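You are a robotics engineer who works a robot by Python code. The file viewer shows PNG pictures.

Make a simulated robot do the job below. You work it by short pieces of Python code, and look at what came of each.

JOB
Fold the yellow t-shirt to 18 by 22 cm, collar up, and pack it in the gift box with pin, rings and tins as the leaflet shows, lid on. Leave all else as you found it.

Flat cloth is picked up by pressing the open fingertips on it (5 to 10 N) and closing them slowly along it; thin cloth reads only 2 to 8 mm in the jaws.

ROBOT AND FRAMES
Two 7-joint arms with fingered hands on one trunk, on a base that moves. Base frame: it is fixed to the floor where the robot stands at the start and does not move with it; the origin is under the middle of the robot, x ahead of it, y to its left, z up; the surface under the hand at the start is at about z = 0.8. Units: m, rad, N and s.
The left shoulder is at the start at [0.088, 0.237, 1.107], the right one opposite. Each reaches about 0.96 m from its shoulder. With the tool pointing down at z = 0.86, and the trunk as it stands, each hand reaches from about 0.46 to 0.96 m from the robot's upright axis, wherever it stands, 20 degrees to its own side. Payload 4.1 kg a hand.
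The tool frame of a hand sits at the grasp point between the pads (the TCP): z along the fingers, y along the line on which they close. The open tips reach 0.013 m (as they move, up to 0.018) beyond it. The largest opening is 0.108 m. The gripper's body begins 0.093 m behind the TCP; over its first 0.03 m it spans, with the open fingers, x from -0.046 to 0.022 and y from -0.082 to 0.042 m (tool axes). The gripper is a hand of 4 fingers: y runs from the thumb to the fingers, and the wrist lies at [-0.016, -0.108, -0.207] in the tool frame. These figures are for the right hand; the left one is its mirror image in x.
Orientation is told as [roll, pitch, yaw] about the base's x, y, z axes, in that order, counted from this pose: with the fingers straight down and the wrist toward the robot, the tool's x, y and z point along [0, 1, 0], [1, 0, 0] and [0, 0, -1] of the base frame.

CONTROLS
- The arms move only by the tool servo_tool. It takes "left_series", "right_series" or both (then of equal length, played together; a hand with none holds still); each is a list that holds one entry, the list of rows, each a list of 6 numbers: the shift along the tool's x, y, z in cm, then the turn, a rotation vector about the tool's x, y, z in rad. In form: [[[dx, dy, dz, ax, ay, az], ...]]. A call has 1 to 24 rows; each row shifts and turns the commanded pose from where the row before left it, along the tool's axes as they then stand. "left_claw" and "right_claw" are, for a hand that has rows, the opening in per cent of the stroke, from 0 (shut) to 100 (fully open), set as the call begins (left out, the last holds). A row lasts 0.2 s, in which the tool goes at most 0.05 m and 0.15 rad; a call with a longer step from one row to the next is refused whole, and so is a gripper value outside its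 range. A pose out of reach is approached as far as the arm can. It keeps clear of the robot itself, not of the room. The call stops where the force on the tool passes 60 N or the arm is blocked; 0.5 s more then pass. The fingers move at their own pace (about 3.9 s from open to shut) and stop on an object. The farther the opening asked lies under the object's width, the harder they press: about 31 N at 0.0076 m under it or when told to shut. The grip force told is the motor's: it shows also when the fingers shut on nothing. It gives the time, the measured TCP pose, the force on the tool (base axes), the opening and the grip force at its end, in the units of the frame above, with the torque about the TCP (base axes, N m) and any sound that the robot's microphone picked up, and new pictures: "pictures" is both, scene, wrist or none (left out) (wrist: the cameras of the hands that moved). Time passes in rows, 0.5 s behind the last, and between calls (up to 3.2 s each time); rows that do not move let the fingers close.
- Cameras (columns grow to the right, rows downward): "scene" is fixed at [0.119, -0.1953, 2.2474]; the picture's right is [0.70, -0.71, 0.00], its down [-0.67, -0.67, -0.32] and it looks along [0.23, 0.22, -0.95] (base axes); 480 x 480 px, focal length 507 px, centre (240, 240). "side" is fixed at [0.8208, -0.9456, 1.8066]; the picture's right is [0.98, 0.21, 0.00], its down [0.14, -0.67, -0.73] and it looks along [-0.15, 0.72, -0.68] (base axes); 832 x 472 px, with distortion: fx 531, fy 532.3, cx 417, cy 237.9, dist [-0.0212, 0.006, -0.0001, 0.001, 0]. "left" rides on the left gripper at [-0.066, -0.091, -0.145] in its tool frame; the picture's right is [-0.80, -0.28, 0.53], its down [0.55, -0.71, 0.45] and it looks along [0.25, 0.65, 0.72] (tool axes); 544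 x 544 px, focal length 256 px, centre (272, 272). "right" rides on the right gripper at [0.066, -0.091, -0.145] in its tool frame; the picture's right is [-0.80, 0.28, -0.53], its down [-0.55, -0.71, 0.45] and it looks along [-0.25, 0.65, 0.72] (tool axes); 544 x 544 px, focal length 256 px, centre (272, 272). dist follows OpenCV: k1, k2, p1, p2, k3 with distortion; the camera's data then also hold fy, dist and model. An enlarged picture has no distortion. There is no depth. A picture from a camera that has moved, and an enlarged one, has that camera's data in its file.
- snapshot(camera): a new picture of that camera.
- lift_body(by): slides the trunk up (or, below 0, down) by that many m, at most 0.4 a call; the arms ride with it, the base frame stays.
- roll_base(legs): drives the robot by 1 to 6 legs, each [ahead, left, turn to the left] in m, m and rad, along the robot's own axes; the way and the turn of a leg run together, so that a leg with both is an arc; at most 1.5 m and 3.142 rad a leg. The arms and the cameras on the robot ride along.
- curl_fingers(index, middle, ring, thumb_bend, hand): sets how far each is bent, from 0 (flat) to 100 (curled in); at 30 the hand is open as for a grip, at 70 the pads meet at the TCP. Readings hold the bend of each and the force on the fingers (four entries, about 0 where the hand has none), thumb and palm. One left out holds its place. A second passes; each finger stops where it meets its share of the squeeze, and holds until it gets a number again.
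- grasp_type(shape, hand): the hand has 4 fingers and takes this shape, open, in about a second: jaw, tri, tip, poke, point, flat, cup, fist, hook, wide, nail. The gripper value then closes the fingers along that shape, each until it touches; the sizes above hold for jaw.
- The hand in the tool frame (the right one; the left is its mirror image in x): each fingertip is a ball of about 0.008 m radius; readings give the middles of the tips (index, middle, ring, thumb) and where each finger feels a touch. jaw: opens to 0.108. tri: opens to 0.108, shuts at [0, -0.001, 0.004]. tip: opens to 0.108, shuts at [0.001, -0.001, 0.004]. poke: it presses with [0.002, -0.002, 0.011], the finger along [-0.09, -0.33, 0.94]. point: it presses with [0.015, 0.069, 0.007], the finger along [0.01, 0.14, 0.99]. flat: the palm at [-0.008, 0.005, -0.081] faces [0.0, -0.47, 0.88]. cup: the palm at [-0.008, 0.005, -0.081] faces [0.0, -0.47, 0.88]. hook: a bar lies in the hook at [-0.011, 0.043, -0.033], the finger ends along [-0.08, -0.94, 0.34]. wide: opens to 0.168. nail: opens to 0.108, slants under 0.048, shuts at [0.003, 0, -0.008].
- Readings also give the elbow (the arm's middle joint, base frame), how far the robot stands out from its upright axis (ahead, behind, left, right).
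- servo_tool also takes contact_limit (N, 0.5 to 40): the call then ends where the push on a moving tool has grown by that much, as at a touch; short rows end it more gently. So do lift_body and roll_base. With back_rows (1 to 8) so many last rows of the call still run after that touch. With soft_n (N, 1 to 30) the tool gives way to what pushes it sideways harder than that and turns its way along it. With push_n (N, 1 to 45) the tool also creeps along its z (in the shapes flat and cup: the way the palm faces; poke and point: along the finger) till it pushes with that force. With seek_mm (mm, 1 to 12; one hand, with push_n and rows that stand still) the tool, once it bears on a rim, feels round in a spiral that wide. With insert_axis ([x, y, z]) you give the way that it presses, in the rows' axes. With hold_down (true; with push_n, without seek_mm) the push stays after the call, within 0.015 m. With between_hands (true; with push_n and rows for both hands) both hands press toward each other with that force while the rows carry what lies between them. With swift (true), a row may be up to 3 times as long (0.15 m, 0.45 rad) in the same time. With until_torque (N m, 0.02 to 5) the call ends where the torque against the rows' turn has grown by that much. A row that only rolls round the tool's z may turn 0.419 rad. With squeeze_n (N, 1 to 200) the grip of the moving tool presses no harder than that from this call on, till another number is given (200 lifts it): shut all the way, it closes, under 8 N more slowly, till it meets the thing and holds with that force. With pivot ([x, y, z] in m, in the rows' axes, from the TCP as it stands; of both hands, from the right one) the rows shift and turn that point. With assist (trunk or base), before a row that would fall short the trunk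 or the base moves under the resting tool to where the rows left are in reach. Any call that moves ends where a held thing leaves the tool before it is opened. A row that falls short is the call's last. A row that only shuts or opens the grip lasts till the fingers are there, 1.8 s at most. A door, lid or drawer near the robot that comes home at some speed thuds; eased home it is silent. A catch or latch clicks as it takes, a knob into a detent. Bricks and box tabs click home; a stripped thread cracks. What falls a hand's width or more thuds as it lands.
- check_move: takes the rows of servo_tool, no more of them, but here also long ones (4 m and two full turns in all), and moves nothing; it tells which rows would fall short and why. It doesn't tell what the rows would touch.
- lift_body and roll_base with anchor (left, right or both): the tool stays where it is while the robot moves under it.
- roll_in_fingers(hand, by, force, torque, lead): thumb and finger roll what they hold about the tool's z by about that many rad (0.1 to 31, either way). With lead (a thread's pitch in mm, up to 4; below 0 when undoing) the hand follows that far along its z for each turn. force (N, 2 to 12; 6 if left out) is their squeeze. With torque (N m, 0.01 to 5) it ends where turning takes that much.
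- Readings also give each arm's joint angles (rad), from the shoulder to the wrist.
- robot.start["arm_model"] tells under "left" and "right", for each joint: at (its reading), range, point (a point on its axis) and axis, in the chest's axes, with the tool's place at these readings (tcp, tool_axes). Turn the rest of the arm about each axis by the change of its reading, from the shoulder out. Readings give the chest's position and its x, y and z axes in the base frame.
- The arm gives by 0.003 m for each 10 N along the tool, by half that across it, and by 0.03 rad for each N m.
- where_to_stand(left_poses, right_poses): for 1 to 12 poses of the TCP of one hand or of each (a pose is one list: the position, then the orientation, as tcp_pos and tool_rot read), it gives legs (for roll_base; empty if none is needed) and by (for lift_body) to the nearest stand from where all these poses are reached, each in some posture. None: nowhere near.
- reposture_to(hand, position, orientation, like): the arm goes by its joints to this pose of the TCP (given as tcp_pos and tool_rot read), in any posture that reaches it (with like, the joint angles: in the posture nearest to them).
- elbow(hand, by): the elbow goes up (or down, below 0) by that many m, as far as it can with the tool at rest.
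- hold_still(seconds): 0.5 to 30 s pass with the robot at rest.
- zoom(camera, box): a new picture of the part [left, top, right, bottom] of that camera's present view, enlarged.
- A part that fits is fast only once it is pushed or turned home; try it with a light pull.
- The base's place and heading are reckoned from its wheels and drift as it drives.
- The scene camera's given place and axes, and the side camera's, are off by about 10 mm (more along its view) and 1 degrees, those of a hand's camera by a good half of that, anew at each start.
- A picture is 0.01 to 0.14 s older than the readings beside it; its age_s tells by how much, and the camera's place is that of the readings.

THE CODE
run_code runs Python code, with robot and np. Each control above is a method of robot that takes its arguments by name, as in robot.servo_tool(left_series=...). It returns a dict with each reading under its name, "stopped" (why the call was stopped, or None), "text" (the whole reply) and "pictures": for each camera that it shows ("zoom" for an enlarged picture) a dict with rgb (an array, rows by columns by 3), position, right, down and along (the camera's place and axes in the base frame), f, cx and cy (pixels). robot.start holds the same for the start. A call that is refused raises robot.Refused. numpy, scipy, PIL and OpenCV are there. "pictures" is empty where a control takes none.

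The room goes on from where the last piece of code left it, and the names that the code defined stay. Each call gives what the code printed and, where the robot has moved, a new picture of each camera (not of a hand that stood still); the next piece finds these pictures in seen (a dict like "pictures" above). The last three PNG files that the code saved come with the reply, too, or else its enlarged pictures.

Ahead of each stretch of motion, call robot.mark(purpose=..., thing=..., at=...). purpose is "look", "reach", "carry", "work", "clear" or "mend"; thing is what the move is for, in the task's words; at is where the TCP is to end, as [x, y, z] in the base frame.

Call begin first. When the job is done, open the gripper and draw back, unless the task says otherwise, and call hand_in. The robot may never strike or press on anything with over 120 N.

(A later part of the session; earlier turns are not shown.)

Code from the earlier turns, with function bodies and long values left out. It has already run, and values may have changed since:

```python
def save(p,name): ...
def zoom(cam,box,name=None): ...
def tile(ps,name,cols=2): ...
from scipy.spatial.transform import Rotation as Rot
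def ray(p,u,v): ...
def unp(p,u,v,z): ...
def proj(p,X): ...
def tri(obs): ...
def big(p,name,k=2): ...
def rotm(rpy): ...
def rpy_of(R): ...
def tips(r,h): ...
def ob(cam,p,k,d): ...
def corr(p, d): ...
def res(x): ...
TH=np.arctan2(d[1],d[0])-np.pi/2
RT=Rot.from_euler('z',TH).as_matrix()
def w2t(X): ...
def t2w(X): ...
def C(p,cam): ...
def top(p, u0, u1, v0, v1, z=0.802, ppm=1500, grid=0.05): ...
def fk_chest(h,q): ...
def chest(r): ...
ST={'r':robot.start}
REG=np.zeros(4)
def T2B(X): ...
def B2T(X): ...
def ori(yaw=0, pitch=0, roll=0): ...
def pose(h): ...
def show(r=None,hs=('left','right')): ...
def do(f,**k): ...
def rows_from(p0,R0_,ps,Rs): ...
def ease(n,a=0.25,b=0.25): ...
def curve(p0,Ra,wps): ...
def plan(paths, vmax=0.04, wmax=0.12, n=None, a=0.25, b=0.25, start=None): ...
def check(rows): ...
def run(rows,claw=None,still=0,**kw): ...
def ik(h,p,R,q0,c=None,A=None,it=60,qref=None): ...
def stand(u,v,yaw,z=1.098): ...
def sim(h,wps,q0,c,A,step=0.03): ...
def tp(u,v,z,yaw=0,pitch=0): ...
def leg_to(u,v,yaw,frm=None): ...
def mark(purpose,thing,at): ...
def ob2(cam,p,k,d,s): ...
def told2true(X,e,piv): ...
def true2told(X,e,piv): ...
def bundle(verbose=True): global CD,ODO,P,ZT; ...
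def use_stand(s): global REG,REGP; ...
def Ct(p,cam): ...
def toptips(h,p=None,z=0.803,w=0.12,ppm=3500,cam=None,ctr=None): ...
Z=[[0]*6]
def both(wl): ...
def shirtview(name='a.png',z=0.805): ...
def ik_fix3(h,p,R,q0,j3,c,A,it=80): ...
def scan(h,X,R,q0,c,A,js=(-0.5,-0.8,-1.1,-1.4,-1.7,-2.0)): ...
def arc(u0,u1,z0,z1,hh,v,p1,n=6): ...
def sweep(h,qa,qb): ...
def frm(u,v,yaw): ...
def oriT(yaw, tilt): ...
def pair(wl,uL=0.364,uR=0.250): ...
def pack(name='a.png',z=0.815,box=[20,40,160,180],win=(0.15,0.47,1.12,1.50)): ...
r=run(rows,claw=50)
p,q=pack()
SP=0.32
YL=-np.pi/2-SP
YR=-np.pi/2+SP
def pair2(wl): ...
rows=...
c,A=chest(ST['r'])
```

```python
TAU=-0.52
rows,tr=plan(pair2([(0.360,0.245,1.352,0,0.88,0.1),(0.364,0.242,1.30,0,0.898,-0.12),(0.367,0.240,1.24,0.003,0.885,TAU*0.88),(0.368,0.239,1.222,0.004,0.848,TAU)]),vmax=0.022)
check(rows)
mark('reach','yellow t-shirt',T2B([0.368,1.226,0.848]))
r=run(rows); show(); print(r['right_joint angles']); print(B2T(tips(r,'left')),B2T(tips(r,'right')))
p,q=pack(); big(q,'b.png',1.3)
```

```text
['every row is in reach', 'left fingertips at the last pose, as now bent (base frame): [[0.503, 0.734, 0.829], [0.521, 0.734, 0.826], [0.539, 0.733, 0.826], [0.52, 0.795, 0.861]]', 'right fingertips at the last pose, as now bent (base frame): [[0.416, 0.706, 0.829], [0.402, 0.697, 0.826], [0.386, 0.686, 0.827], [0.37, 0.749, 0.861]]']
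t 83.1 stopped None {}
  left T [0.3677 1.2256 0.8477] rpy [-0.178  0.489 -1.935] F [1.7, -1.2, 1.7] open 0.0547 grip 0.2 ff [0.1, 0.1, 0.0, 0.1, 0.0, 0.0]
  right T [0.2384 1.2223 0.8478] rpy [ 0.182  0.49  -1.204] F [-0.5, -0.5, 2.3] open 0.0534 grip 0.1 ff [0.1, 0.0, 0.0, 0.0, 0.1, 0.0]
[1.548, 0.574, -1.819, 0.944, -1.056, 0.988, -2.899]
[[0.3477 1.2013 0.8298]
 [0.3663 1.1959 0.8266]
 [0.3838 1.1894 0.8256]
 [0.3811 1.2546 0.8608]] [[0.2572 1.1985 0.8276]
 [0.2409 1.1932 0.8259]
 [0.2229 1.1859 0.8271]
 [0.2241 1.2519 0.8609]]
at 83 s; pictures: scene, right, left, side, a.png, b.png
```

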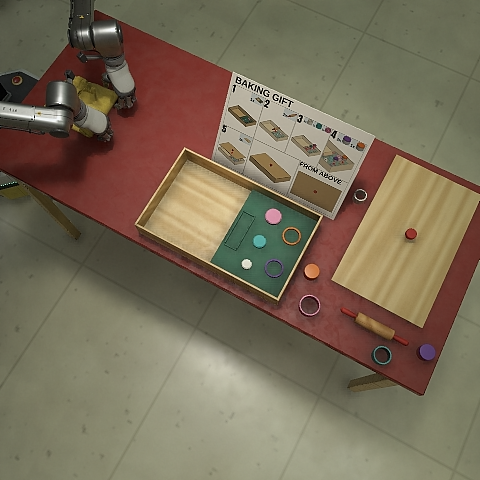

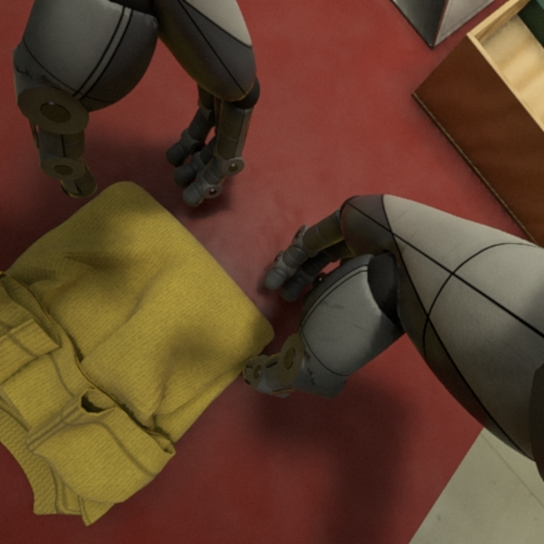

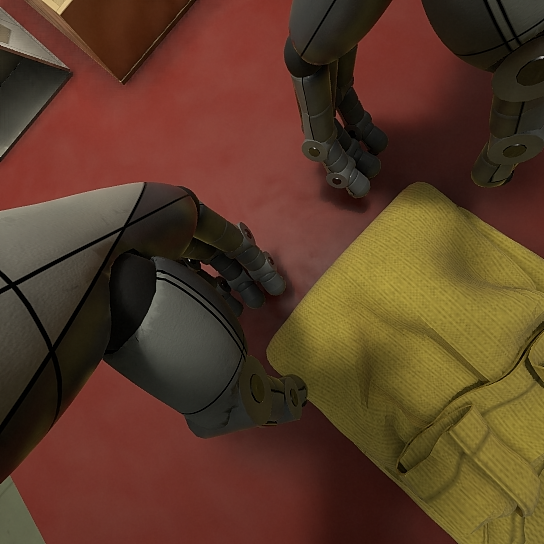

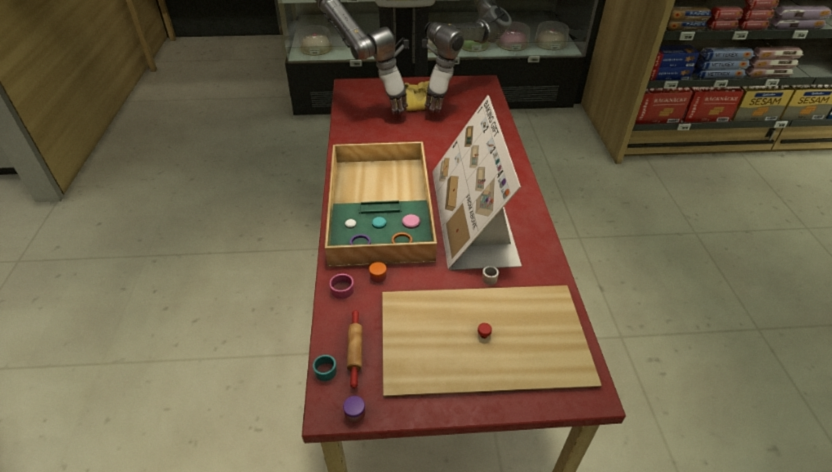

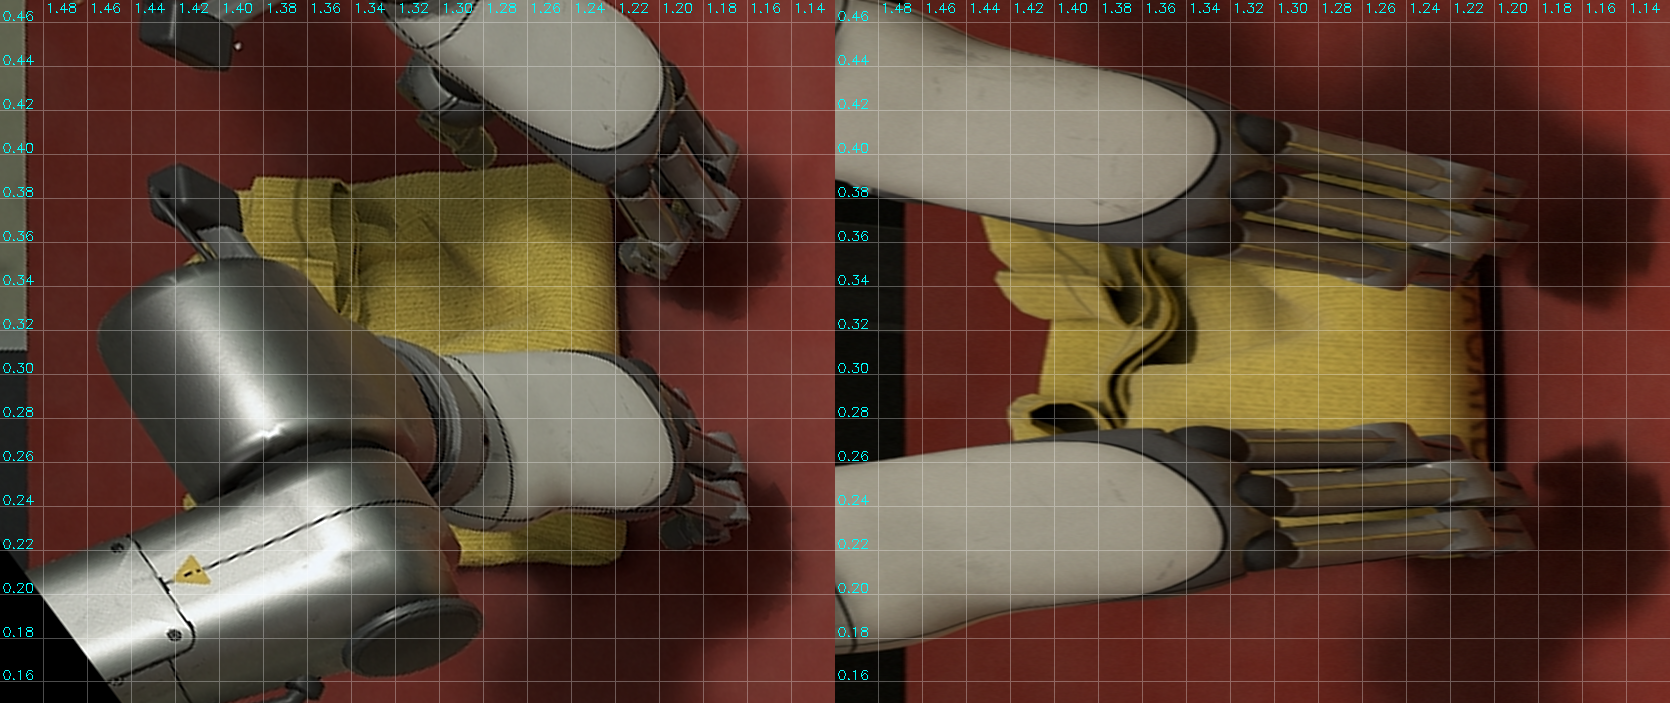

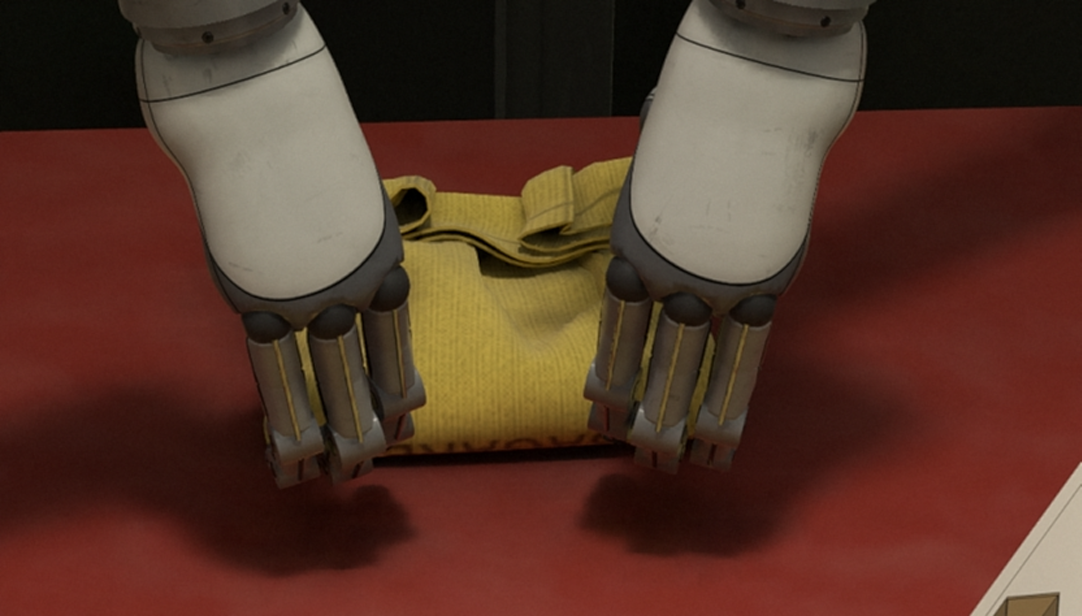

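```python
tile([toptips('left',z=0.817,w=0.11,ctr=[0.33,1.26]),toptips('right',z=0.817,w=0.11,ctr=[0.28,1.26])],'c.png')
```

```text
at 83 s; pictures: c.png
```

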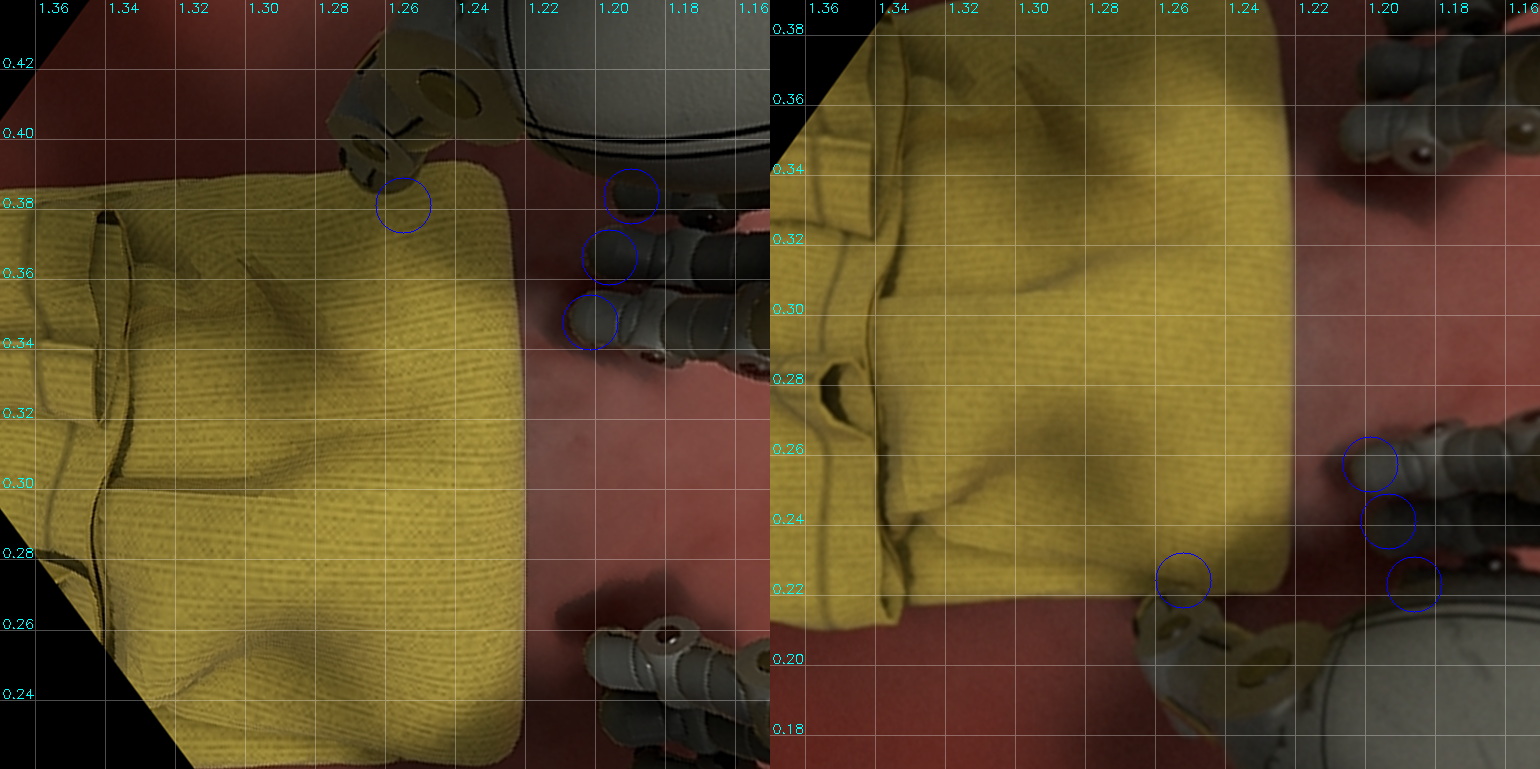

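```python
mark('reach','yellow t-shirt',T2B([0.366,1.25,0.819]))
rows,tr=plan(pair2([(0.366,0.246,1.231,0.003,0.8318,TAU)]),n=3)
r=run(rows); show(); print(B2T(tips(r,'left')),B2T(tips(r,'right')))
rows,tr=plan(pair2([(0.366,0.246,1.247,0.003,0.8192,TAU)]),n=10,a=0.01,b=0.01)
r=run(rows,claw=0,still=3); show(); print(B2T(tips(r,'left')),B2T(tips(r,'right')))
tile([zoom('left',[230,130,500,400]),zoom('right',[70,130,340,400])],'a.png')
big(zoom('side',[365,65,475,128]),'b.png',1.3)
```

```text
t 84.1 stopped None {}
  left T [0.3659 1.2344 0.8316] rpy [-0.178  0.489 -1.935] F [4.6, 0.2, 0.7] open 0.0547 grip 0.0 ff [0.0, 0.0, 0.0, 0.1, 0.0, 0.0]
  right T [0.2469 1.2309 0.8316] rpy [ 0.182  0.49  -1.204] F [-0.6, -2.5, 2.2] open 0.0534 grip 0.0 ff [0.0, 0.0, 0.0, 0.0, 0.0, 0.0]
[[0.3459 1.21   0.8137]
 [0.3645 1.2046 0.8105]
 [0.382  1.1982 0.8095]
 [0.3794 1.2634 0.8447]] [[0.2658 1.207  0.8114]
 [0.2495 1.2018 0.8097]
 [0.2315 1.1945 0.8109]
 [0.2326 1.2604 0.8447]]
t 87.2 stopped None {}
  left T [0.3661 1.2498 0.8201] rpy [-0.174  0.496 -1.933] F [0.7, -1.2, 4.7] open 0.0 grip 30.7 ff [0.0, 0.0, 0.1, 0.0, 0.0, 0.0]
  right T [0.2462 1.2468 0.8202] rpy [ 0.174  0.496 -1.211] F [1.3, -1.5, 4.5] open 0.0 grip 30.8 ff [0.0, 0.1, 0.0, 0.0, 0.0, 0.0]
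[[0.356  1.2514 0.8161]
 [0.3798 1.2455 0.811 ]
 [0.3933 1.2442 0.8166]
 [0.37   1.2628 0.8241]] [[0.2569 1.2482 0.8157]
 [0.2418 1.2443 0.8117]
 [0.2195 1.2395 0.8156]
 [0.2421 1.2593 0.8228]]
at 87 s; pictures: scene, right, left, side, a.png, b.png
```

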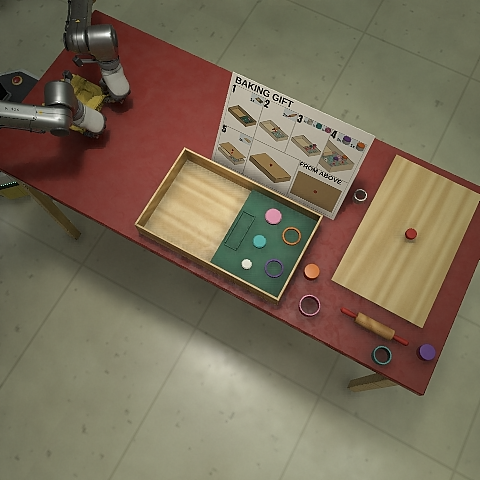

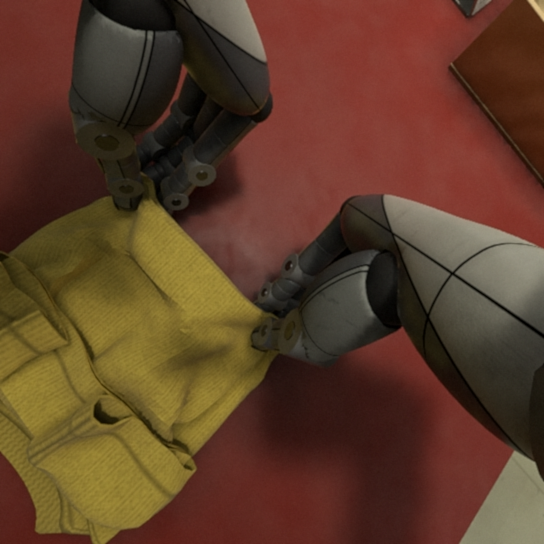

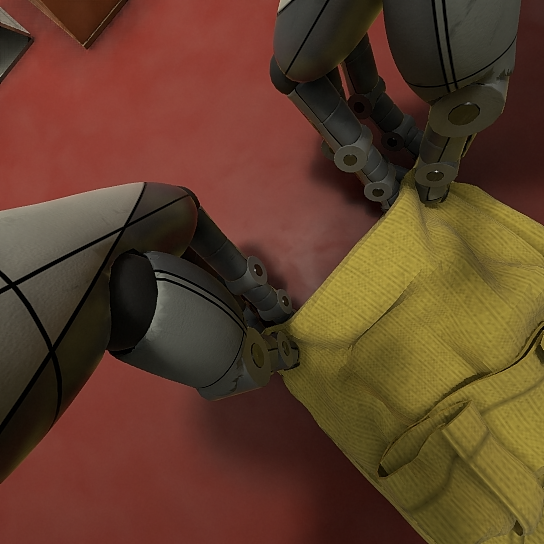

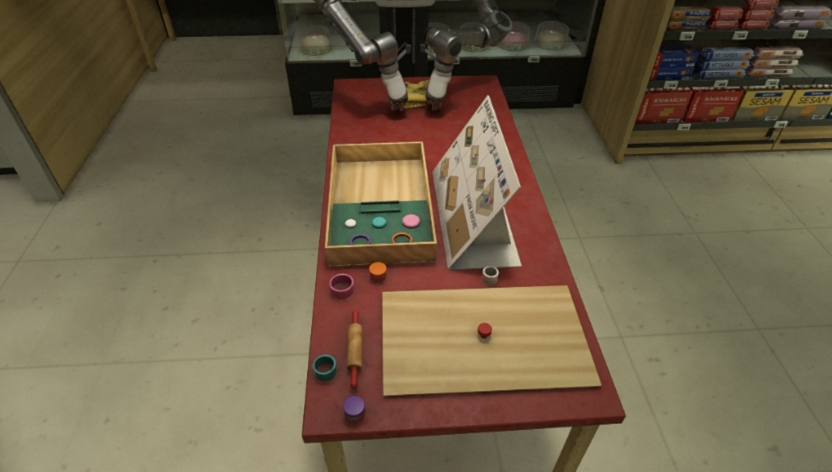

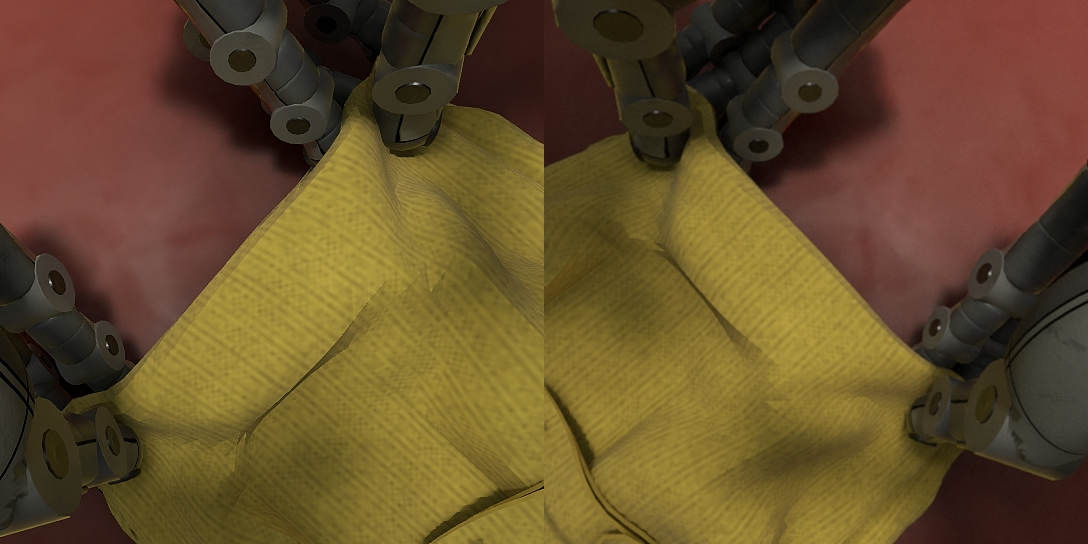

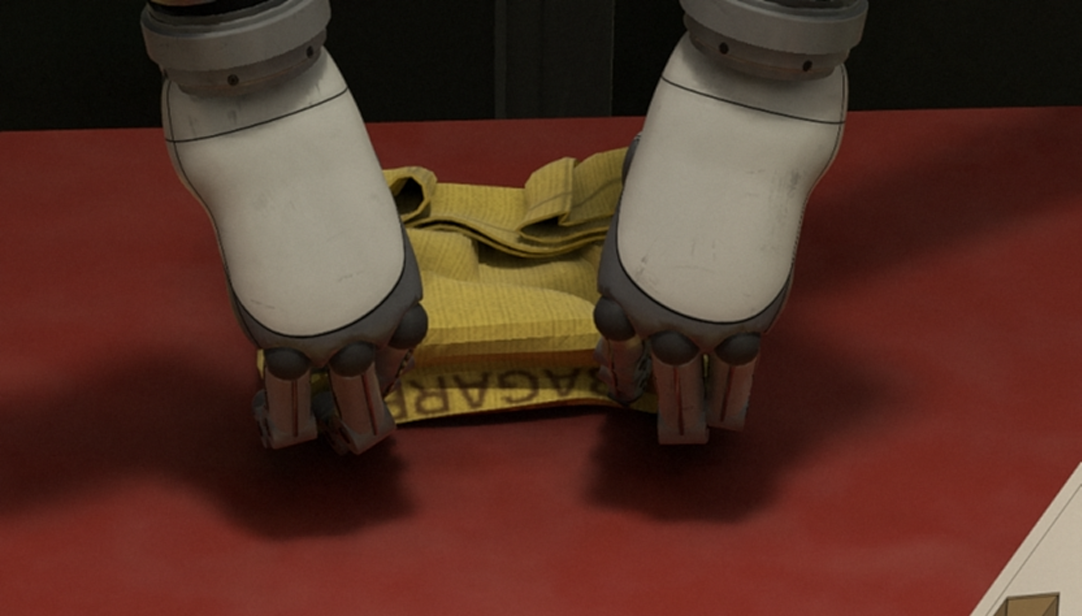

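```python
rows,tr=plan(pair2([(0.366,0.246,1.252,0.003,0.86,TAU*0.9),(0.366,0.246,1.29,0.002,0.96,-0.2),(0.366,0.246,1.315,0.0,1.05,0.05),(0.366,0.246,1.315,0.0,1.115,0.15)]),vmax=0.02,a=0.3)
print(len(rows['left'])); check(rows)
mark('carry','yellow t-shirt',T2B([0.366,1.315,1.115]))
r=run(rows); show(); print(r['right_joint angles'])
big(zoom('side',[340,0,500,110]),'b.png',1.3)
tile([zoom('left',[230,130,544,544]),zoom('right',[0,130,340,544])],'a.png')
```

```text
18
['every row is in reach', 'left fingertips at the last pose, as now bent (base frame): [[0.479, 0.845, 1.109], [0.504, 0.844, 1.11], [0.517, 0.849, 1.115], [0.49, 0.863, 1.108]]', 'right fingertips at the last pose, as now bent (base frame): [[0.383, 0.818, 1.109], [0.371, 0.808, 1.109], [0.35, 0.801, 1.116], [0.366, 0.827, 1.108]]']
t 91.4 stopped None {}
  left T [0.3661 1.3152 1.1146] rpy [ 0.045 -0.141 -1.891] F [0.8, -0.3, 0.4] open 0.0 grip 30.6 ff [0.0, 0.0, 0.0, 0.1, 0.0, 0.0]
  right T [0.246  1.3158 1.1142] rpy [-0.047 -0.136 -1.249] F [3.2, 0.8, -1.7] open 0.0 grip 30.7 ff [0.2, 0.0, 0.1, 0.1, 0.0, 0.1]
[2.274, 0.955, -1.976, 1.871, -1.677, 0.761, -1.981]
at 92 s; pictures: scene, right, left, side, b.png, a.png
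```

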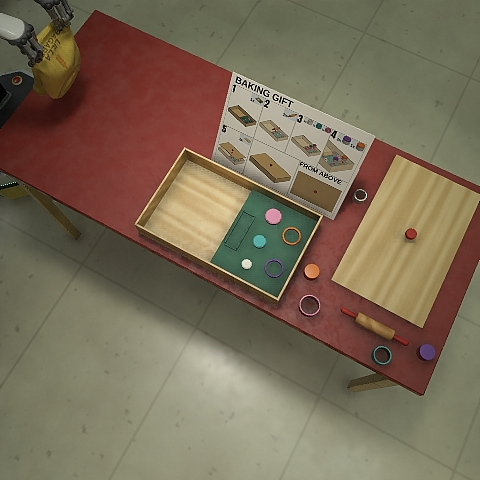

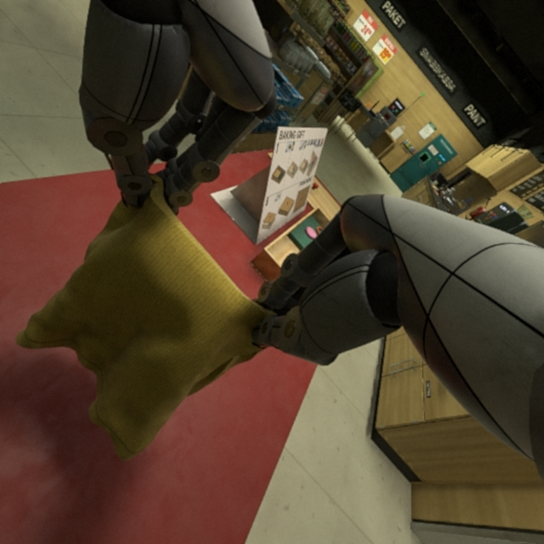

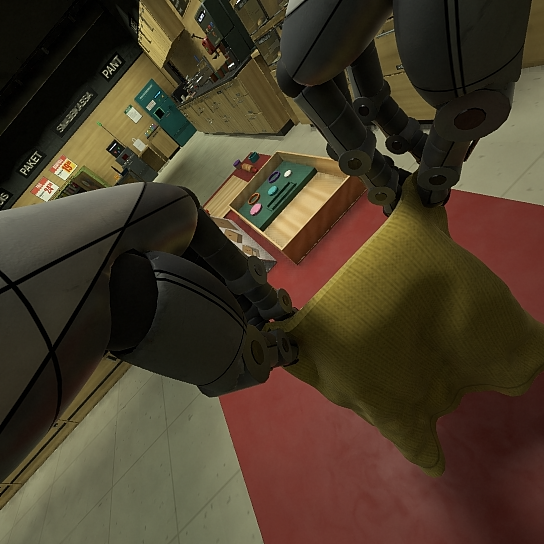

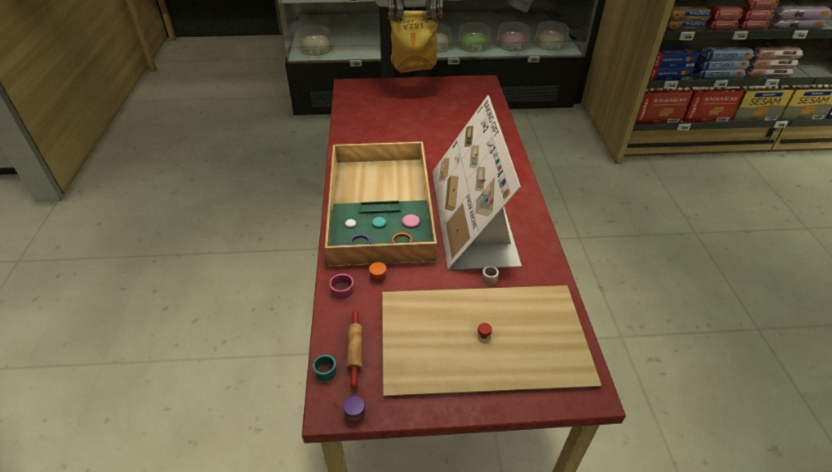

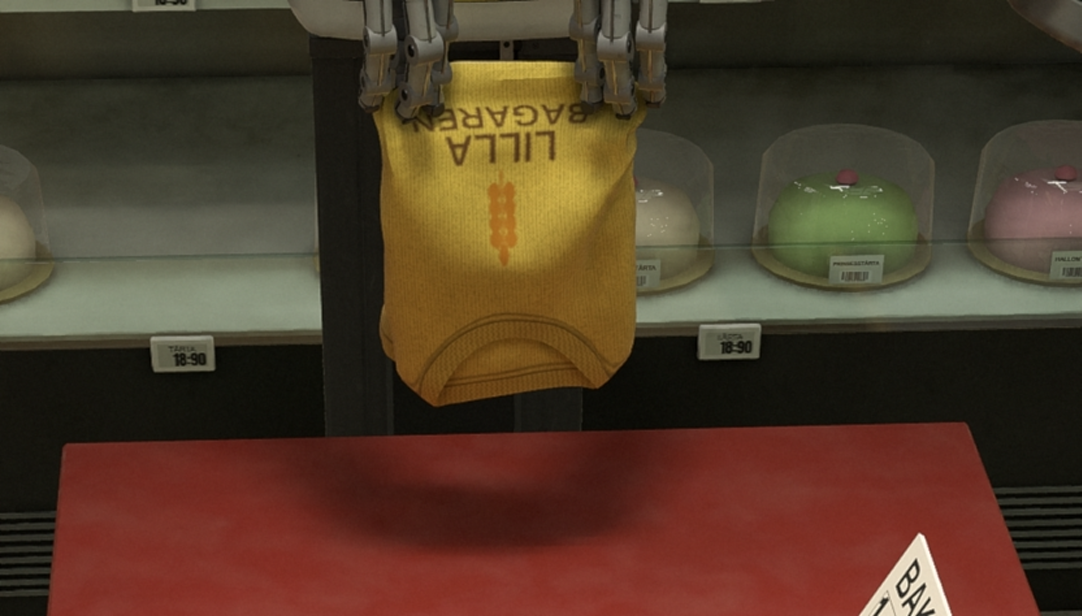

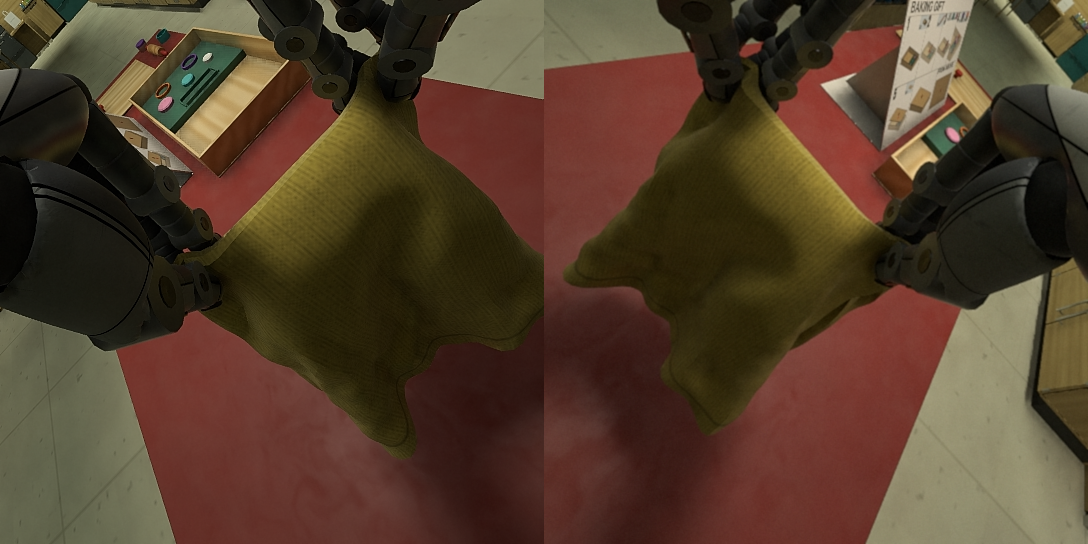

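```python
za=zoom('left',[230,130,544,544]); zb=zoom('right',[0,130,340,544]); zs=zoom('side',[340,0,500,110]); zc=zoom('scene',[0,10,100,110])
X,e=tri([(Ct(za,'left'),405,458),(Ct(zb,'right'),21,272)]); print('hem L corner',w2t(X),e)
big(zc,'a.png',2)
sL=robot.snapshot(camera='left')['pictures']['left']
print(w2t(tri([(Ct(zb,'right'),169,433),(Ct(sL,'left'),560,350)])[0]))
for uv in[(435,405),(598,388),(512,61),(381,330),(636,330)]:
    o,d=ray(Ct(zs,'side'),uv[0]/1.3,uv[1]/1.3); o=w2t(o); d=d@RT
    print(uv,[(o+d*(v-o[1])/d[1]).round(3) for v in(1.28,1.31)])
```

```text
hem L corner [0.3719 1.3911 0.9502] [0.0008, 0.0008]
[0.2234 1.3846 0.9107]
(435, 405) [array([0.254, 1.28 , 0.93 ]), array([0.255, 1.31 , 0.915])]
(598, 388) [array([0.359, 1.28 , 0.939]), array([0.362, 1.31 , 0.924])]
(512, 61) [array([0.303, 1.28 , 1.146]), array([0.305, 1.31 , 1.135])]
(381, 330) [array([0.221, 1.28 , 0.981]), array([0.221, 1.31 , 0.967])]
(636, 330) [array([0.382, 1.28 , 0.977]), array([0.386, 1.31 , 0.963])]
at 93 s; pictures: a.png
```

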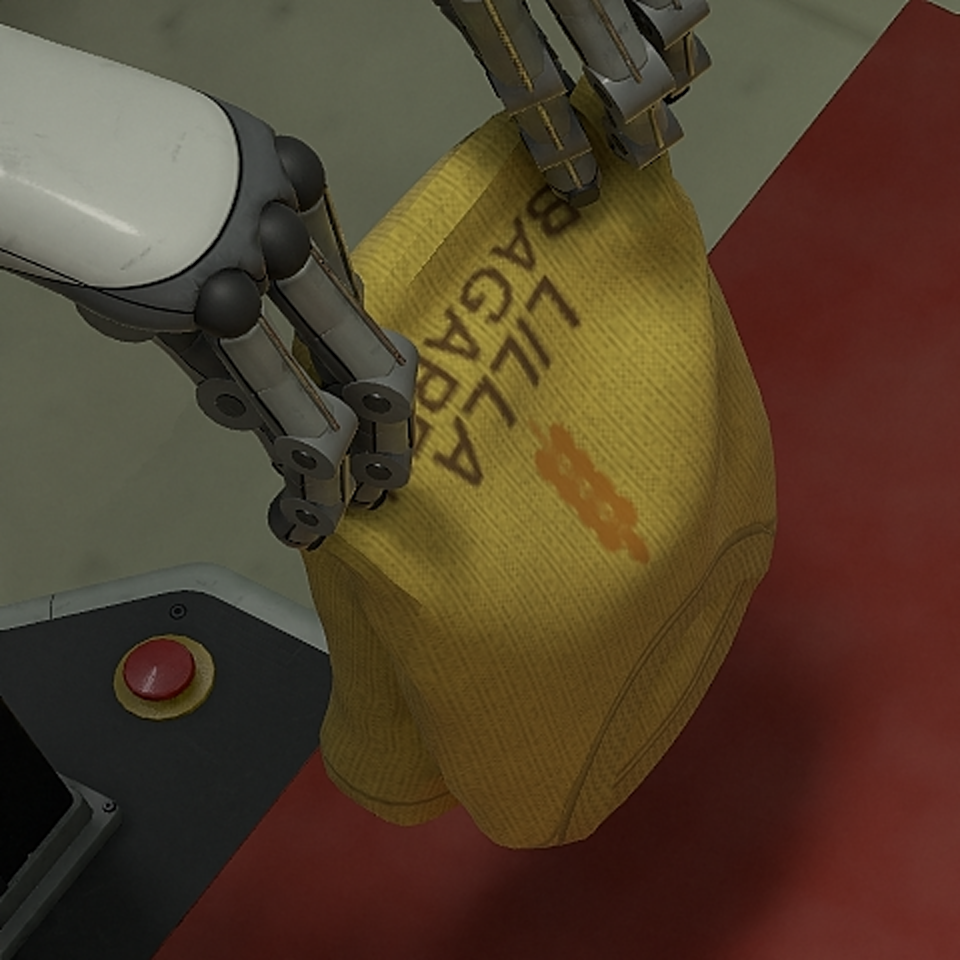

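```python
for n,a,b in[('wheat tip',(503,265),(645,560)),('wheat foot',(501,182),(556,440)),('collar tip R',(435,405),(588,832)),('collar tip L',(598,388),(766,575)),('neck seam R',(410,385),(553,845)),('neck seam L',(620,368),(776,525)),('front neck',(512,313),(662,642))]:
    X,e=tri([(Ct(zs,'side'),a[0]/1.3,a[1]/1.3),(Ct(zc,'scene'),b[0]/2,b[1]/2)]); print(n,w2t(X),e)
print(ST['r']['left_joint angles'],ST['r']['stands out'])
```

```text
wheat tip [0.2983 1.2858 1.0191] [0.0003, 0.0003]
wheat foot [0.2976 1.2976 1.0664] [0.0001, 0.0001]
collar tip R [0.2564 1.3211 0.9101] [0.0008, 0.0008]
collar tip L [0.3623 1.3232 0.9171] [0.0013, 0.0013]
neck seam R [0.2403 1.3161 0.9269] [0.001, 0.001]
neck seam L [0.3752 1.3234 0.9296] [0.0029, 0.0029]
front neck [0.3004 1.2949 0.9805] [0.005, 0.005]
[1.234, 0.763, -0.745, 2.248, 0.906, -1.766, 1.124] [0.65, 0.29, 0.48, 0.45]
at 93 s; pictures: none, as the robot has not moved
```

```python
def oriU(yaw,tilt):
    # tilt about the table's v axis: fingers lean toward +u
    ax=Rot.from_euler('z',TH+REG[3]).apply([0,1,0])
    return Rot.from_rotvec(-ax*tilt).as_matrix()@ori(yaw)
for st in [(-0.45,0.795,0),(-0.42,0.795,0)]:
    c,A=stand(*st,1.16); print(st)
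    for u,z,t in[(0.33,1.11,0.3),(0.33,1.05,0.3),(0.2,0.94,0.3),(0.075,0.85,0.05)]:
        scan('right',[u,0.735,z],oriU(SP,t),[1.5,0.67,-1.2,1.4,-2.0,1.17,-2.3],c,A,js=(-0.8,-1.1,-1.4,-1.7,-2.0,-2.3))
        scan('left',[u,0.855,z],oriU(-SP,t),ST['r']['left_joint angles'],c,A)
```

```text
(-0.45, 0.795, 0)
right [0.33, 0.735, 1.11] -0.8:0.38(z1.18) -1.1:0.50(z1.24) -1.4:0.59(z1.29) -1.7:0.65(z1.34) -2.0:0.57(z1.39) -2.3:0.27(z1.42)
left [0.33, 0.855, 1.11] -0.5:0.47(z1.05) -0.8:0.63(z1.12) -1.1:0.81(z1.19) -1.4:0.81(z1.25) -1.7:0.80(z1.31) -2.0:0.57(z1.37)
right [0.33, 0.735, 1.05] -0.8:0.41(z1.14) -1.1:0.55(z1.20) -1.4:0.67(z1.26) -1.7:0.78(z1.31) -2.0:0.57(z1.36) -2.3:0.27(z1.40)
left [0.33, 0.855, 1.05] -0.5:0.53(z1.01) -0.8:0.68(z1.07) -1.1:0.81(z1.14) -1.4:0.80(z1.21) -1.7:0.79(z1.27) -2.0:0.57(z1.33)
right [0.2, 0.735, 0.94] -0.8:0.29(z1.05) -1.1:0.36(z1.13) -1.4:0.40(z1.21) -1.7:0.42(z1.28) -2.0:0.39(z1.34) -2.3:0.27(z1.40)
left [0.2, 0.855, 0.94] -0.5:0.41(z0.87) -0.8:0.44(z0.94) -1.1:0.41(z1.03) -1.4:0.40(z1.12) -1.7:0.40(z1.20) -2.0:0.41(z1.27)
right [0.075, 0.735, 0.85] -0.8:0.32(z0.98) -1.1:0.41(z1.07) -1.4:0.41(z1.15) -1.7:0.41(z1.23) -2.0:0.41(z1.30) -2.3:0.27(z1.37)
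left [0.075, 0.855, 0.85] -0.5:0.20(z0.80) -0.8:0.25(z0.86) -1.1:0.21(z0.96) -1.4:0.19(z1.05) -1.7:0.19(z1.13) -2.0:0.20(z1.21)
(-0.42, 0.795, 0)
right [0.33, 0.735, 1.11] -0.8:0.46(z1.18) -1.1:0.58(z1.24) -1.4:0.68(z1.30) -1.7:0.76(z1.35) -2.0:0.57(z1.40) -2.3:0.27(z1.44)
left [0.33, 0.855, 1.11] -0.5:0.40(z1.04) -0.8:0.57(z1.11) -1.1:0.70(z1.19) -1.4:0.69(z1.26) -1.7:0.68(z1.32) -2.0:0.57(z1.38)
right [0.33, 0.735, 1.05] -0.8:0.48(z1.14) -1.1:0.64(z1.21) -1.4:0.76(z1.27) -1.7:0.85(z1.32) -2.0:0.57(z1.37) -2.3:0.27(z1.42)
left [0.33, 0.855, 1.05] -0.5:0.46(z0.99) -0.8:0.61(z1.06) -1.1:0.70(z1.14) -1.4:0.68(z1.21) -1.7:0.68(z1.28) -2.0:0.57(z1.34)
right [0.2, 0.735, 0.94] -0.8:0.28(z1.05) -1.1:0.34(z1.13) -1.4:0.38(z1.21) -1.7:0.39(z1.28) -2.0:0.36(z1.35) -2.3:0.27(z1.41)
left [0.2, 0.855, 0.94] -0.5:0.35(z0.85) -0.8:0.35(z0.93) -1.1:0.32(z1.02) -1.4:0.31(z1.11) -1.7:0.30(z1.19) -2.0:0.31(z1.27)
right [0.075, 0.735, 0.85] -0.8:0.30(z0.98) -1.1:0.31(z1.06) -1.4:0.32(z1.15) -1.7:0.32(z1.23) -2.0:0.32(z1.30) -2.3:0.26(z1.37)
left [0.075, 0.855, 0.85] -0.5:0.18(z0.80) -0.8:0.18(z0.84) -1.1:0.14(z0.94) -1.4:0.12(z1.03) -1.7:0.11(z1.12) -2.0:0.12(z1.20)
at 93 s; pictures: none, as the robot has not moved
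```

```python
via=(-0.32,1.80,-0.80); end=(-0.44,0.797,0.0)
legs=[leg_to(*via),leg_to(*end,frm=frm(*via))]; print(legs)
mark('carry','yellow t-shirt',T2B([0.165,0.857,1.115]))
r=do(robot.roll_base,legs=legs); show()
x,y,h=r['robot x, y, heading']; print(B2T([x,y,0]),h-TH-REG[3])
```

```text
[[-0.12637100131205944, -0.639946163711873, 0.7782307576739669], [0.2876693238381226, -0.996927234919691, 0.7999999999999998]]
t 102.6 stopped None {}
  left T [0.1457 0.836  1.1137] rpy [ 0.045 -0.141 -0.362] F [4.3, 0.6, 0.0] open 0.0 grip 31.0 ff [0.0, 0.0, 0.0, 0.1, 0.0, 0.0]
  right T [0.1405 0.7163 1.114 ] rpy [-0.049 -0.141  0.288] F [-1.4, 1.1, 0.0] open 0.0 grip 31.4 ff [0.0, 0.0, 0.0, 0.1, 0.0, 0.0]
[-0.4615  0.7981  0.    ] -0.04523075767396694
at 103 s; pictures: scene, right, left, side
```

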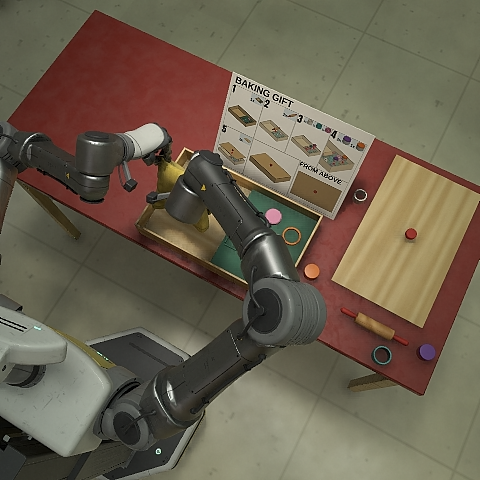

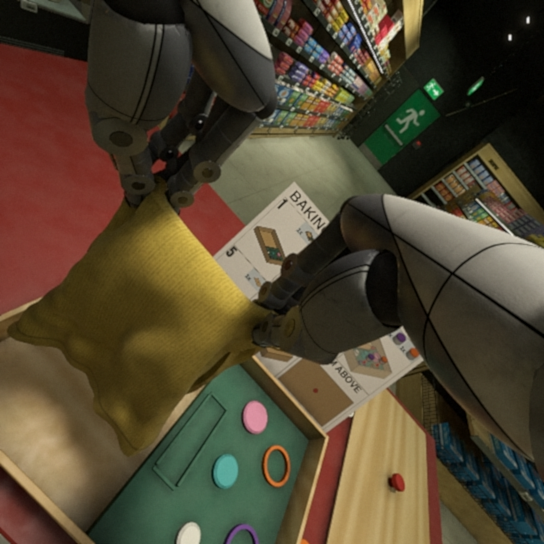

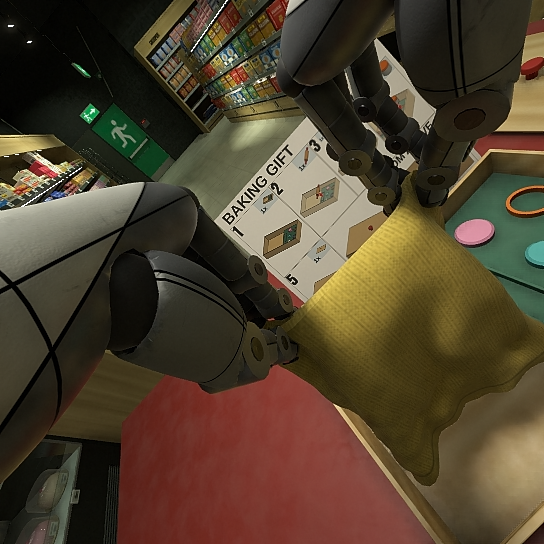

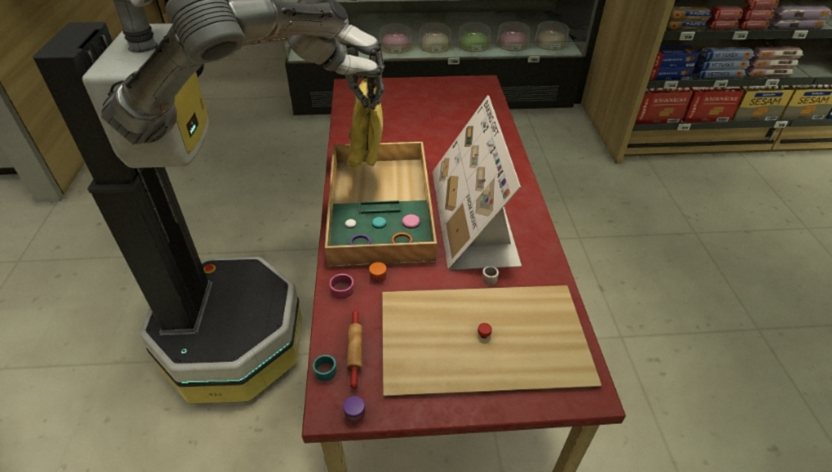

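```python
zr6=zoom('right',[130,160,450,544]); big(zr6,'a.png',2.2)
zl6=zoom('left',[190,30,544,384]); big(zl6,'b.png',2.2)
zs6=zoom('side',[290,50,500,200]); big(zs6,'c.png',1.5)
```

```text
at 103 s; pictures: a.png, b.png, c.png
```

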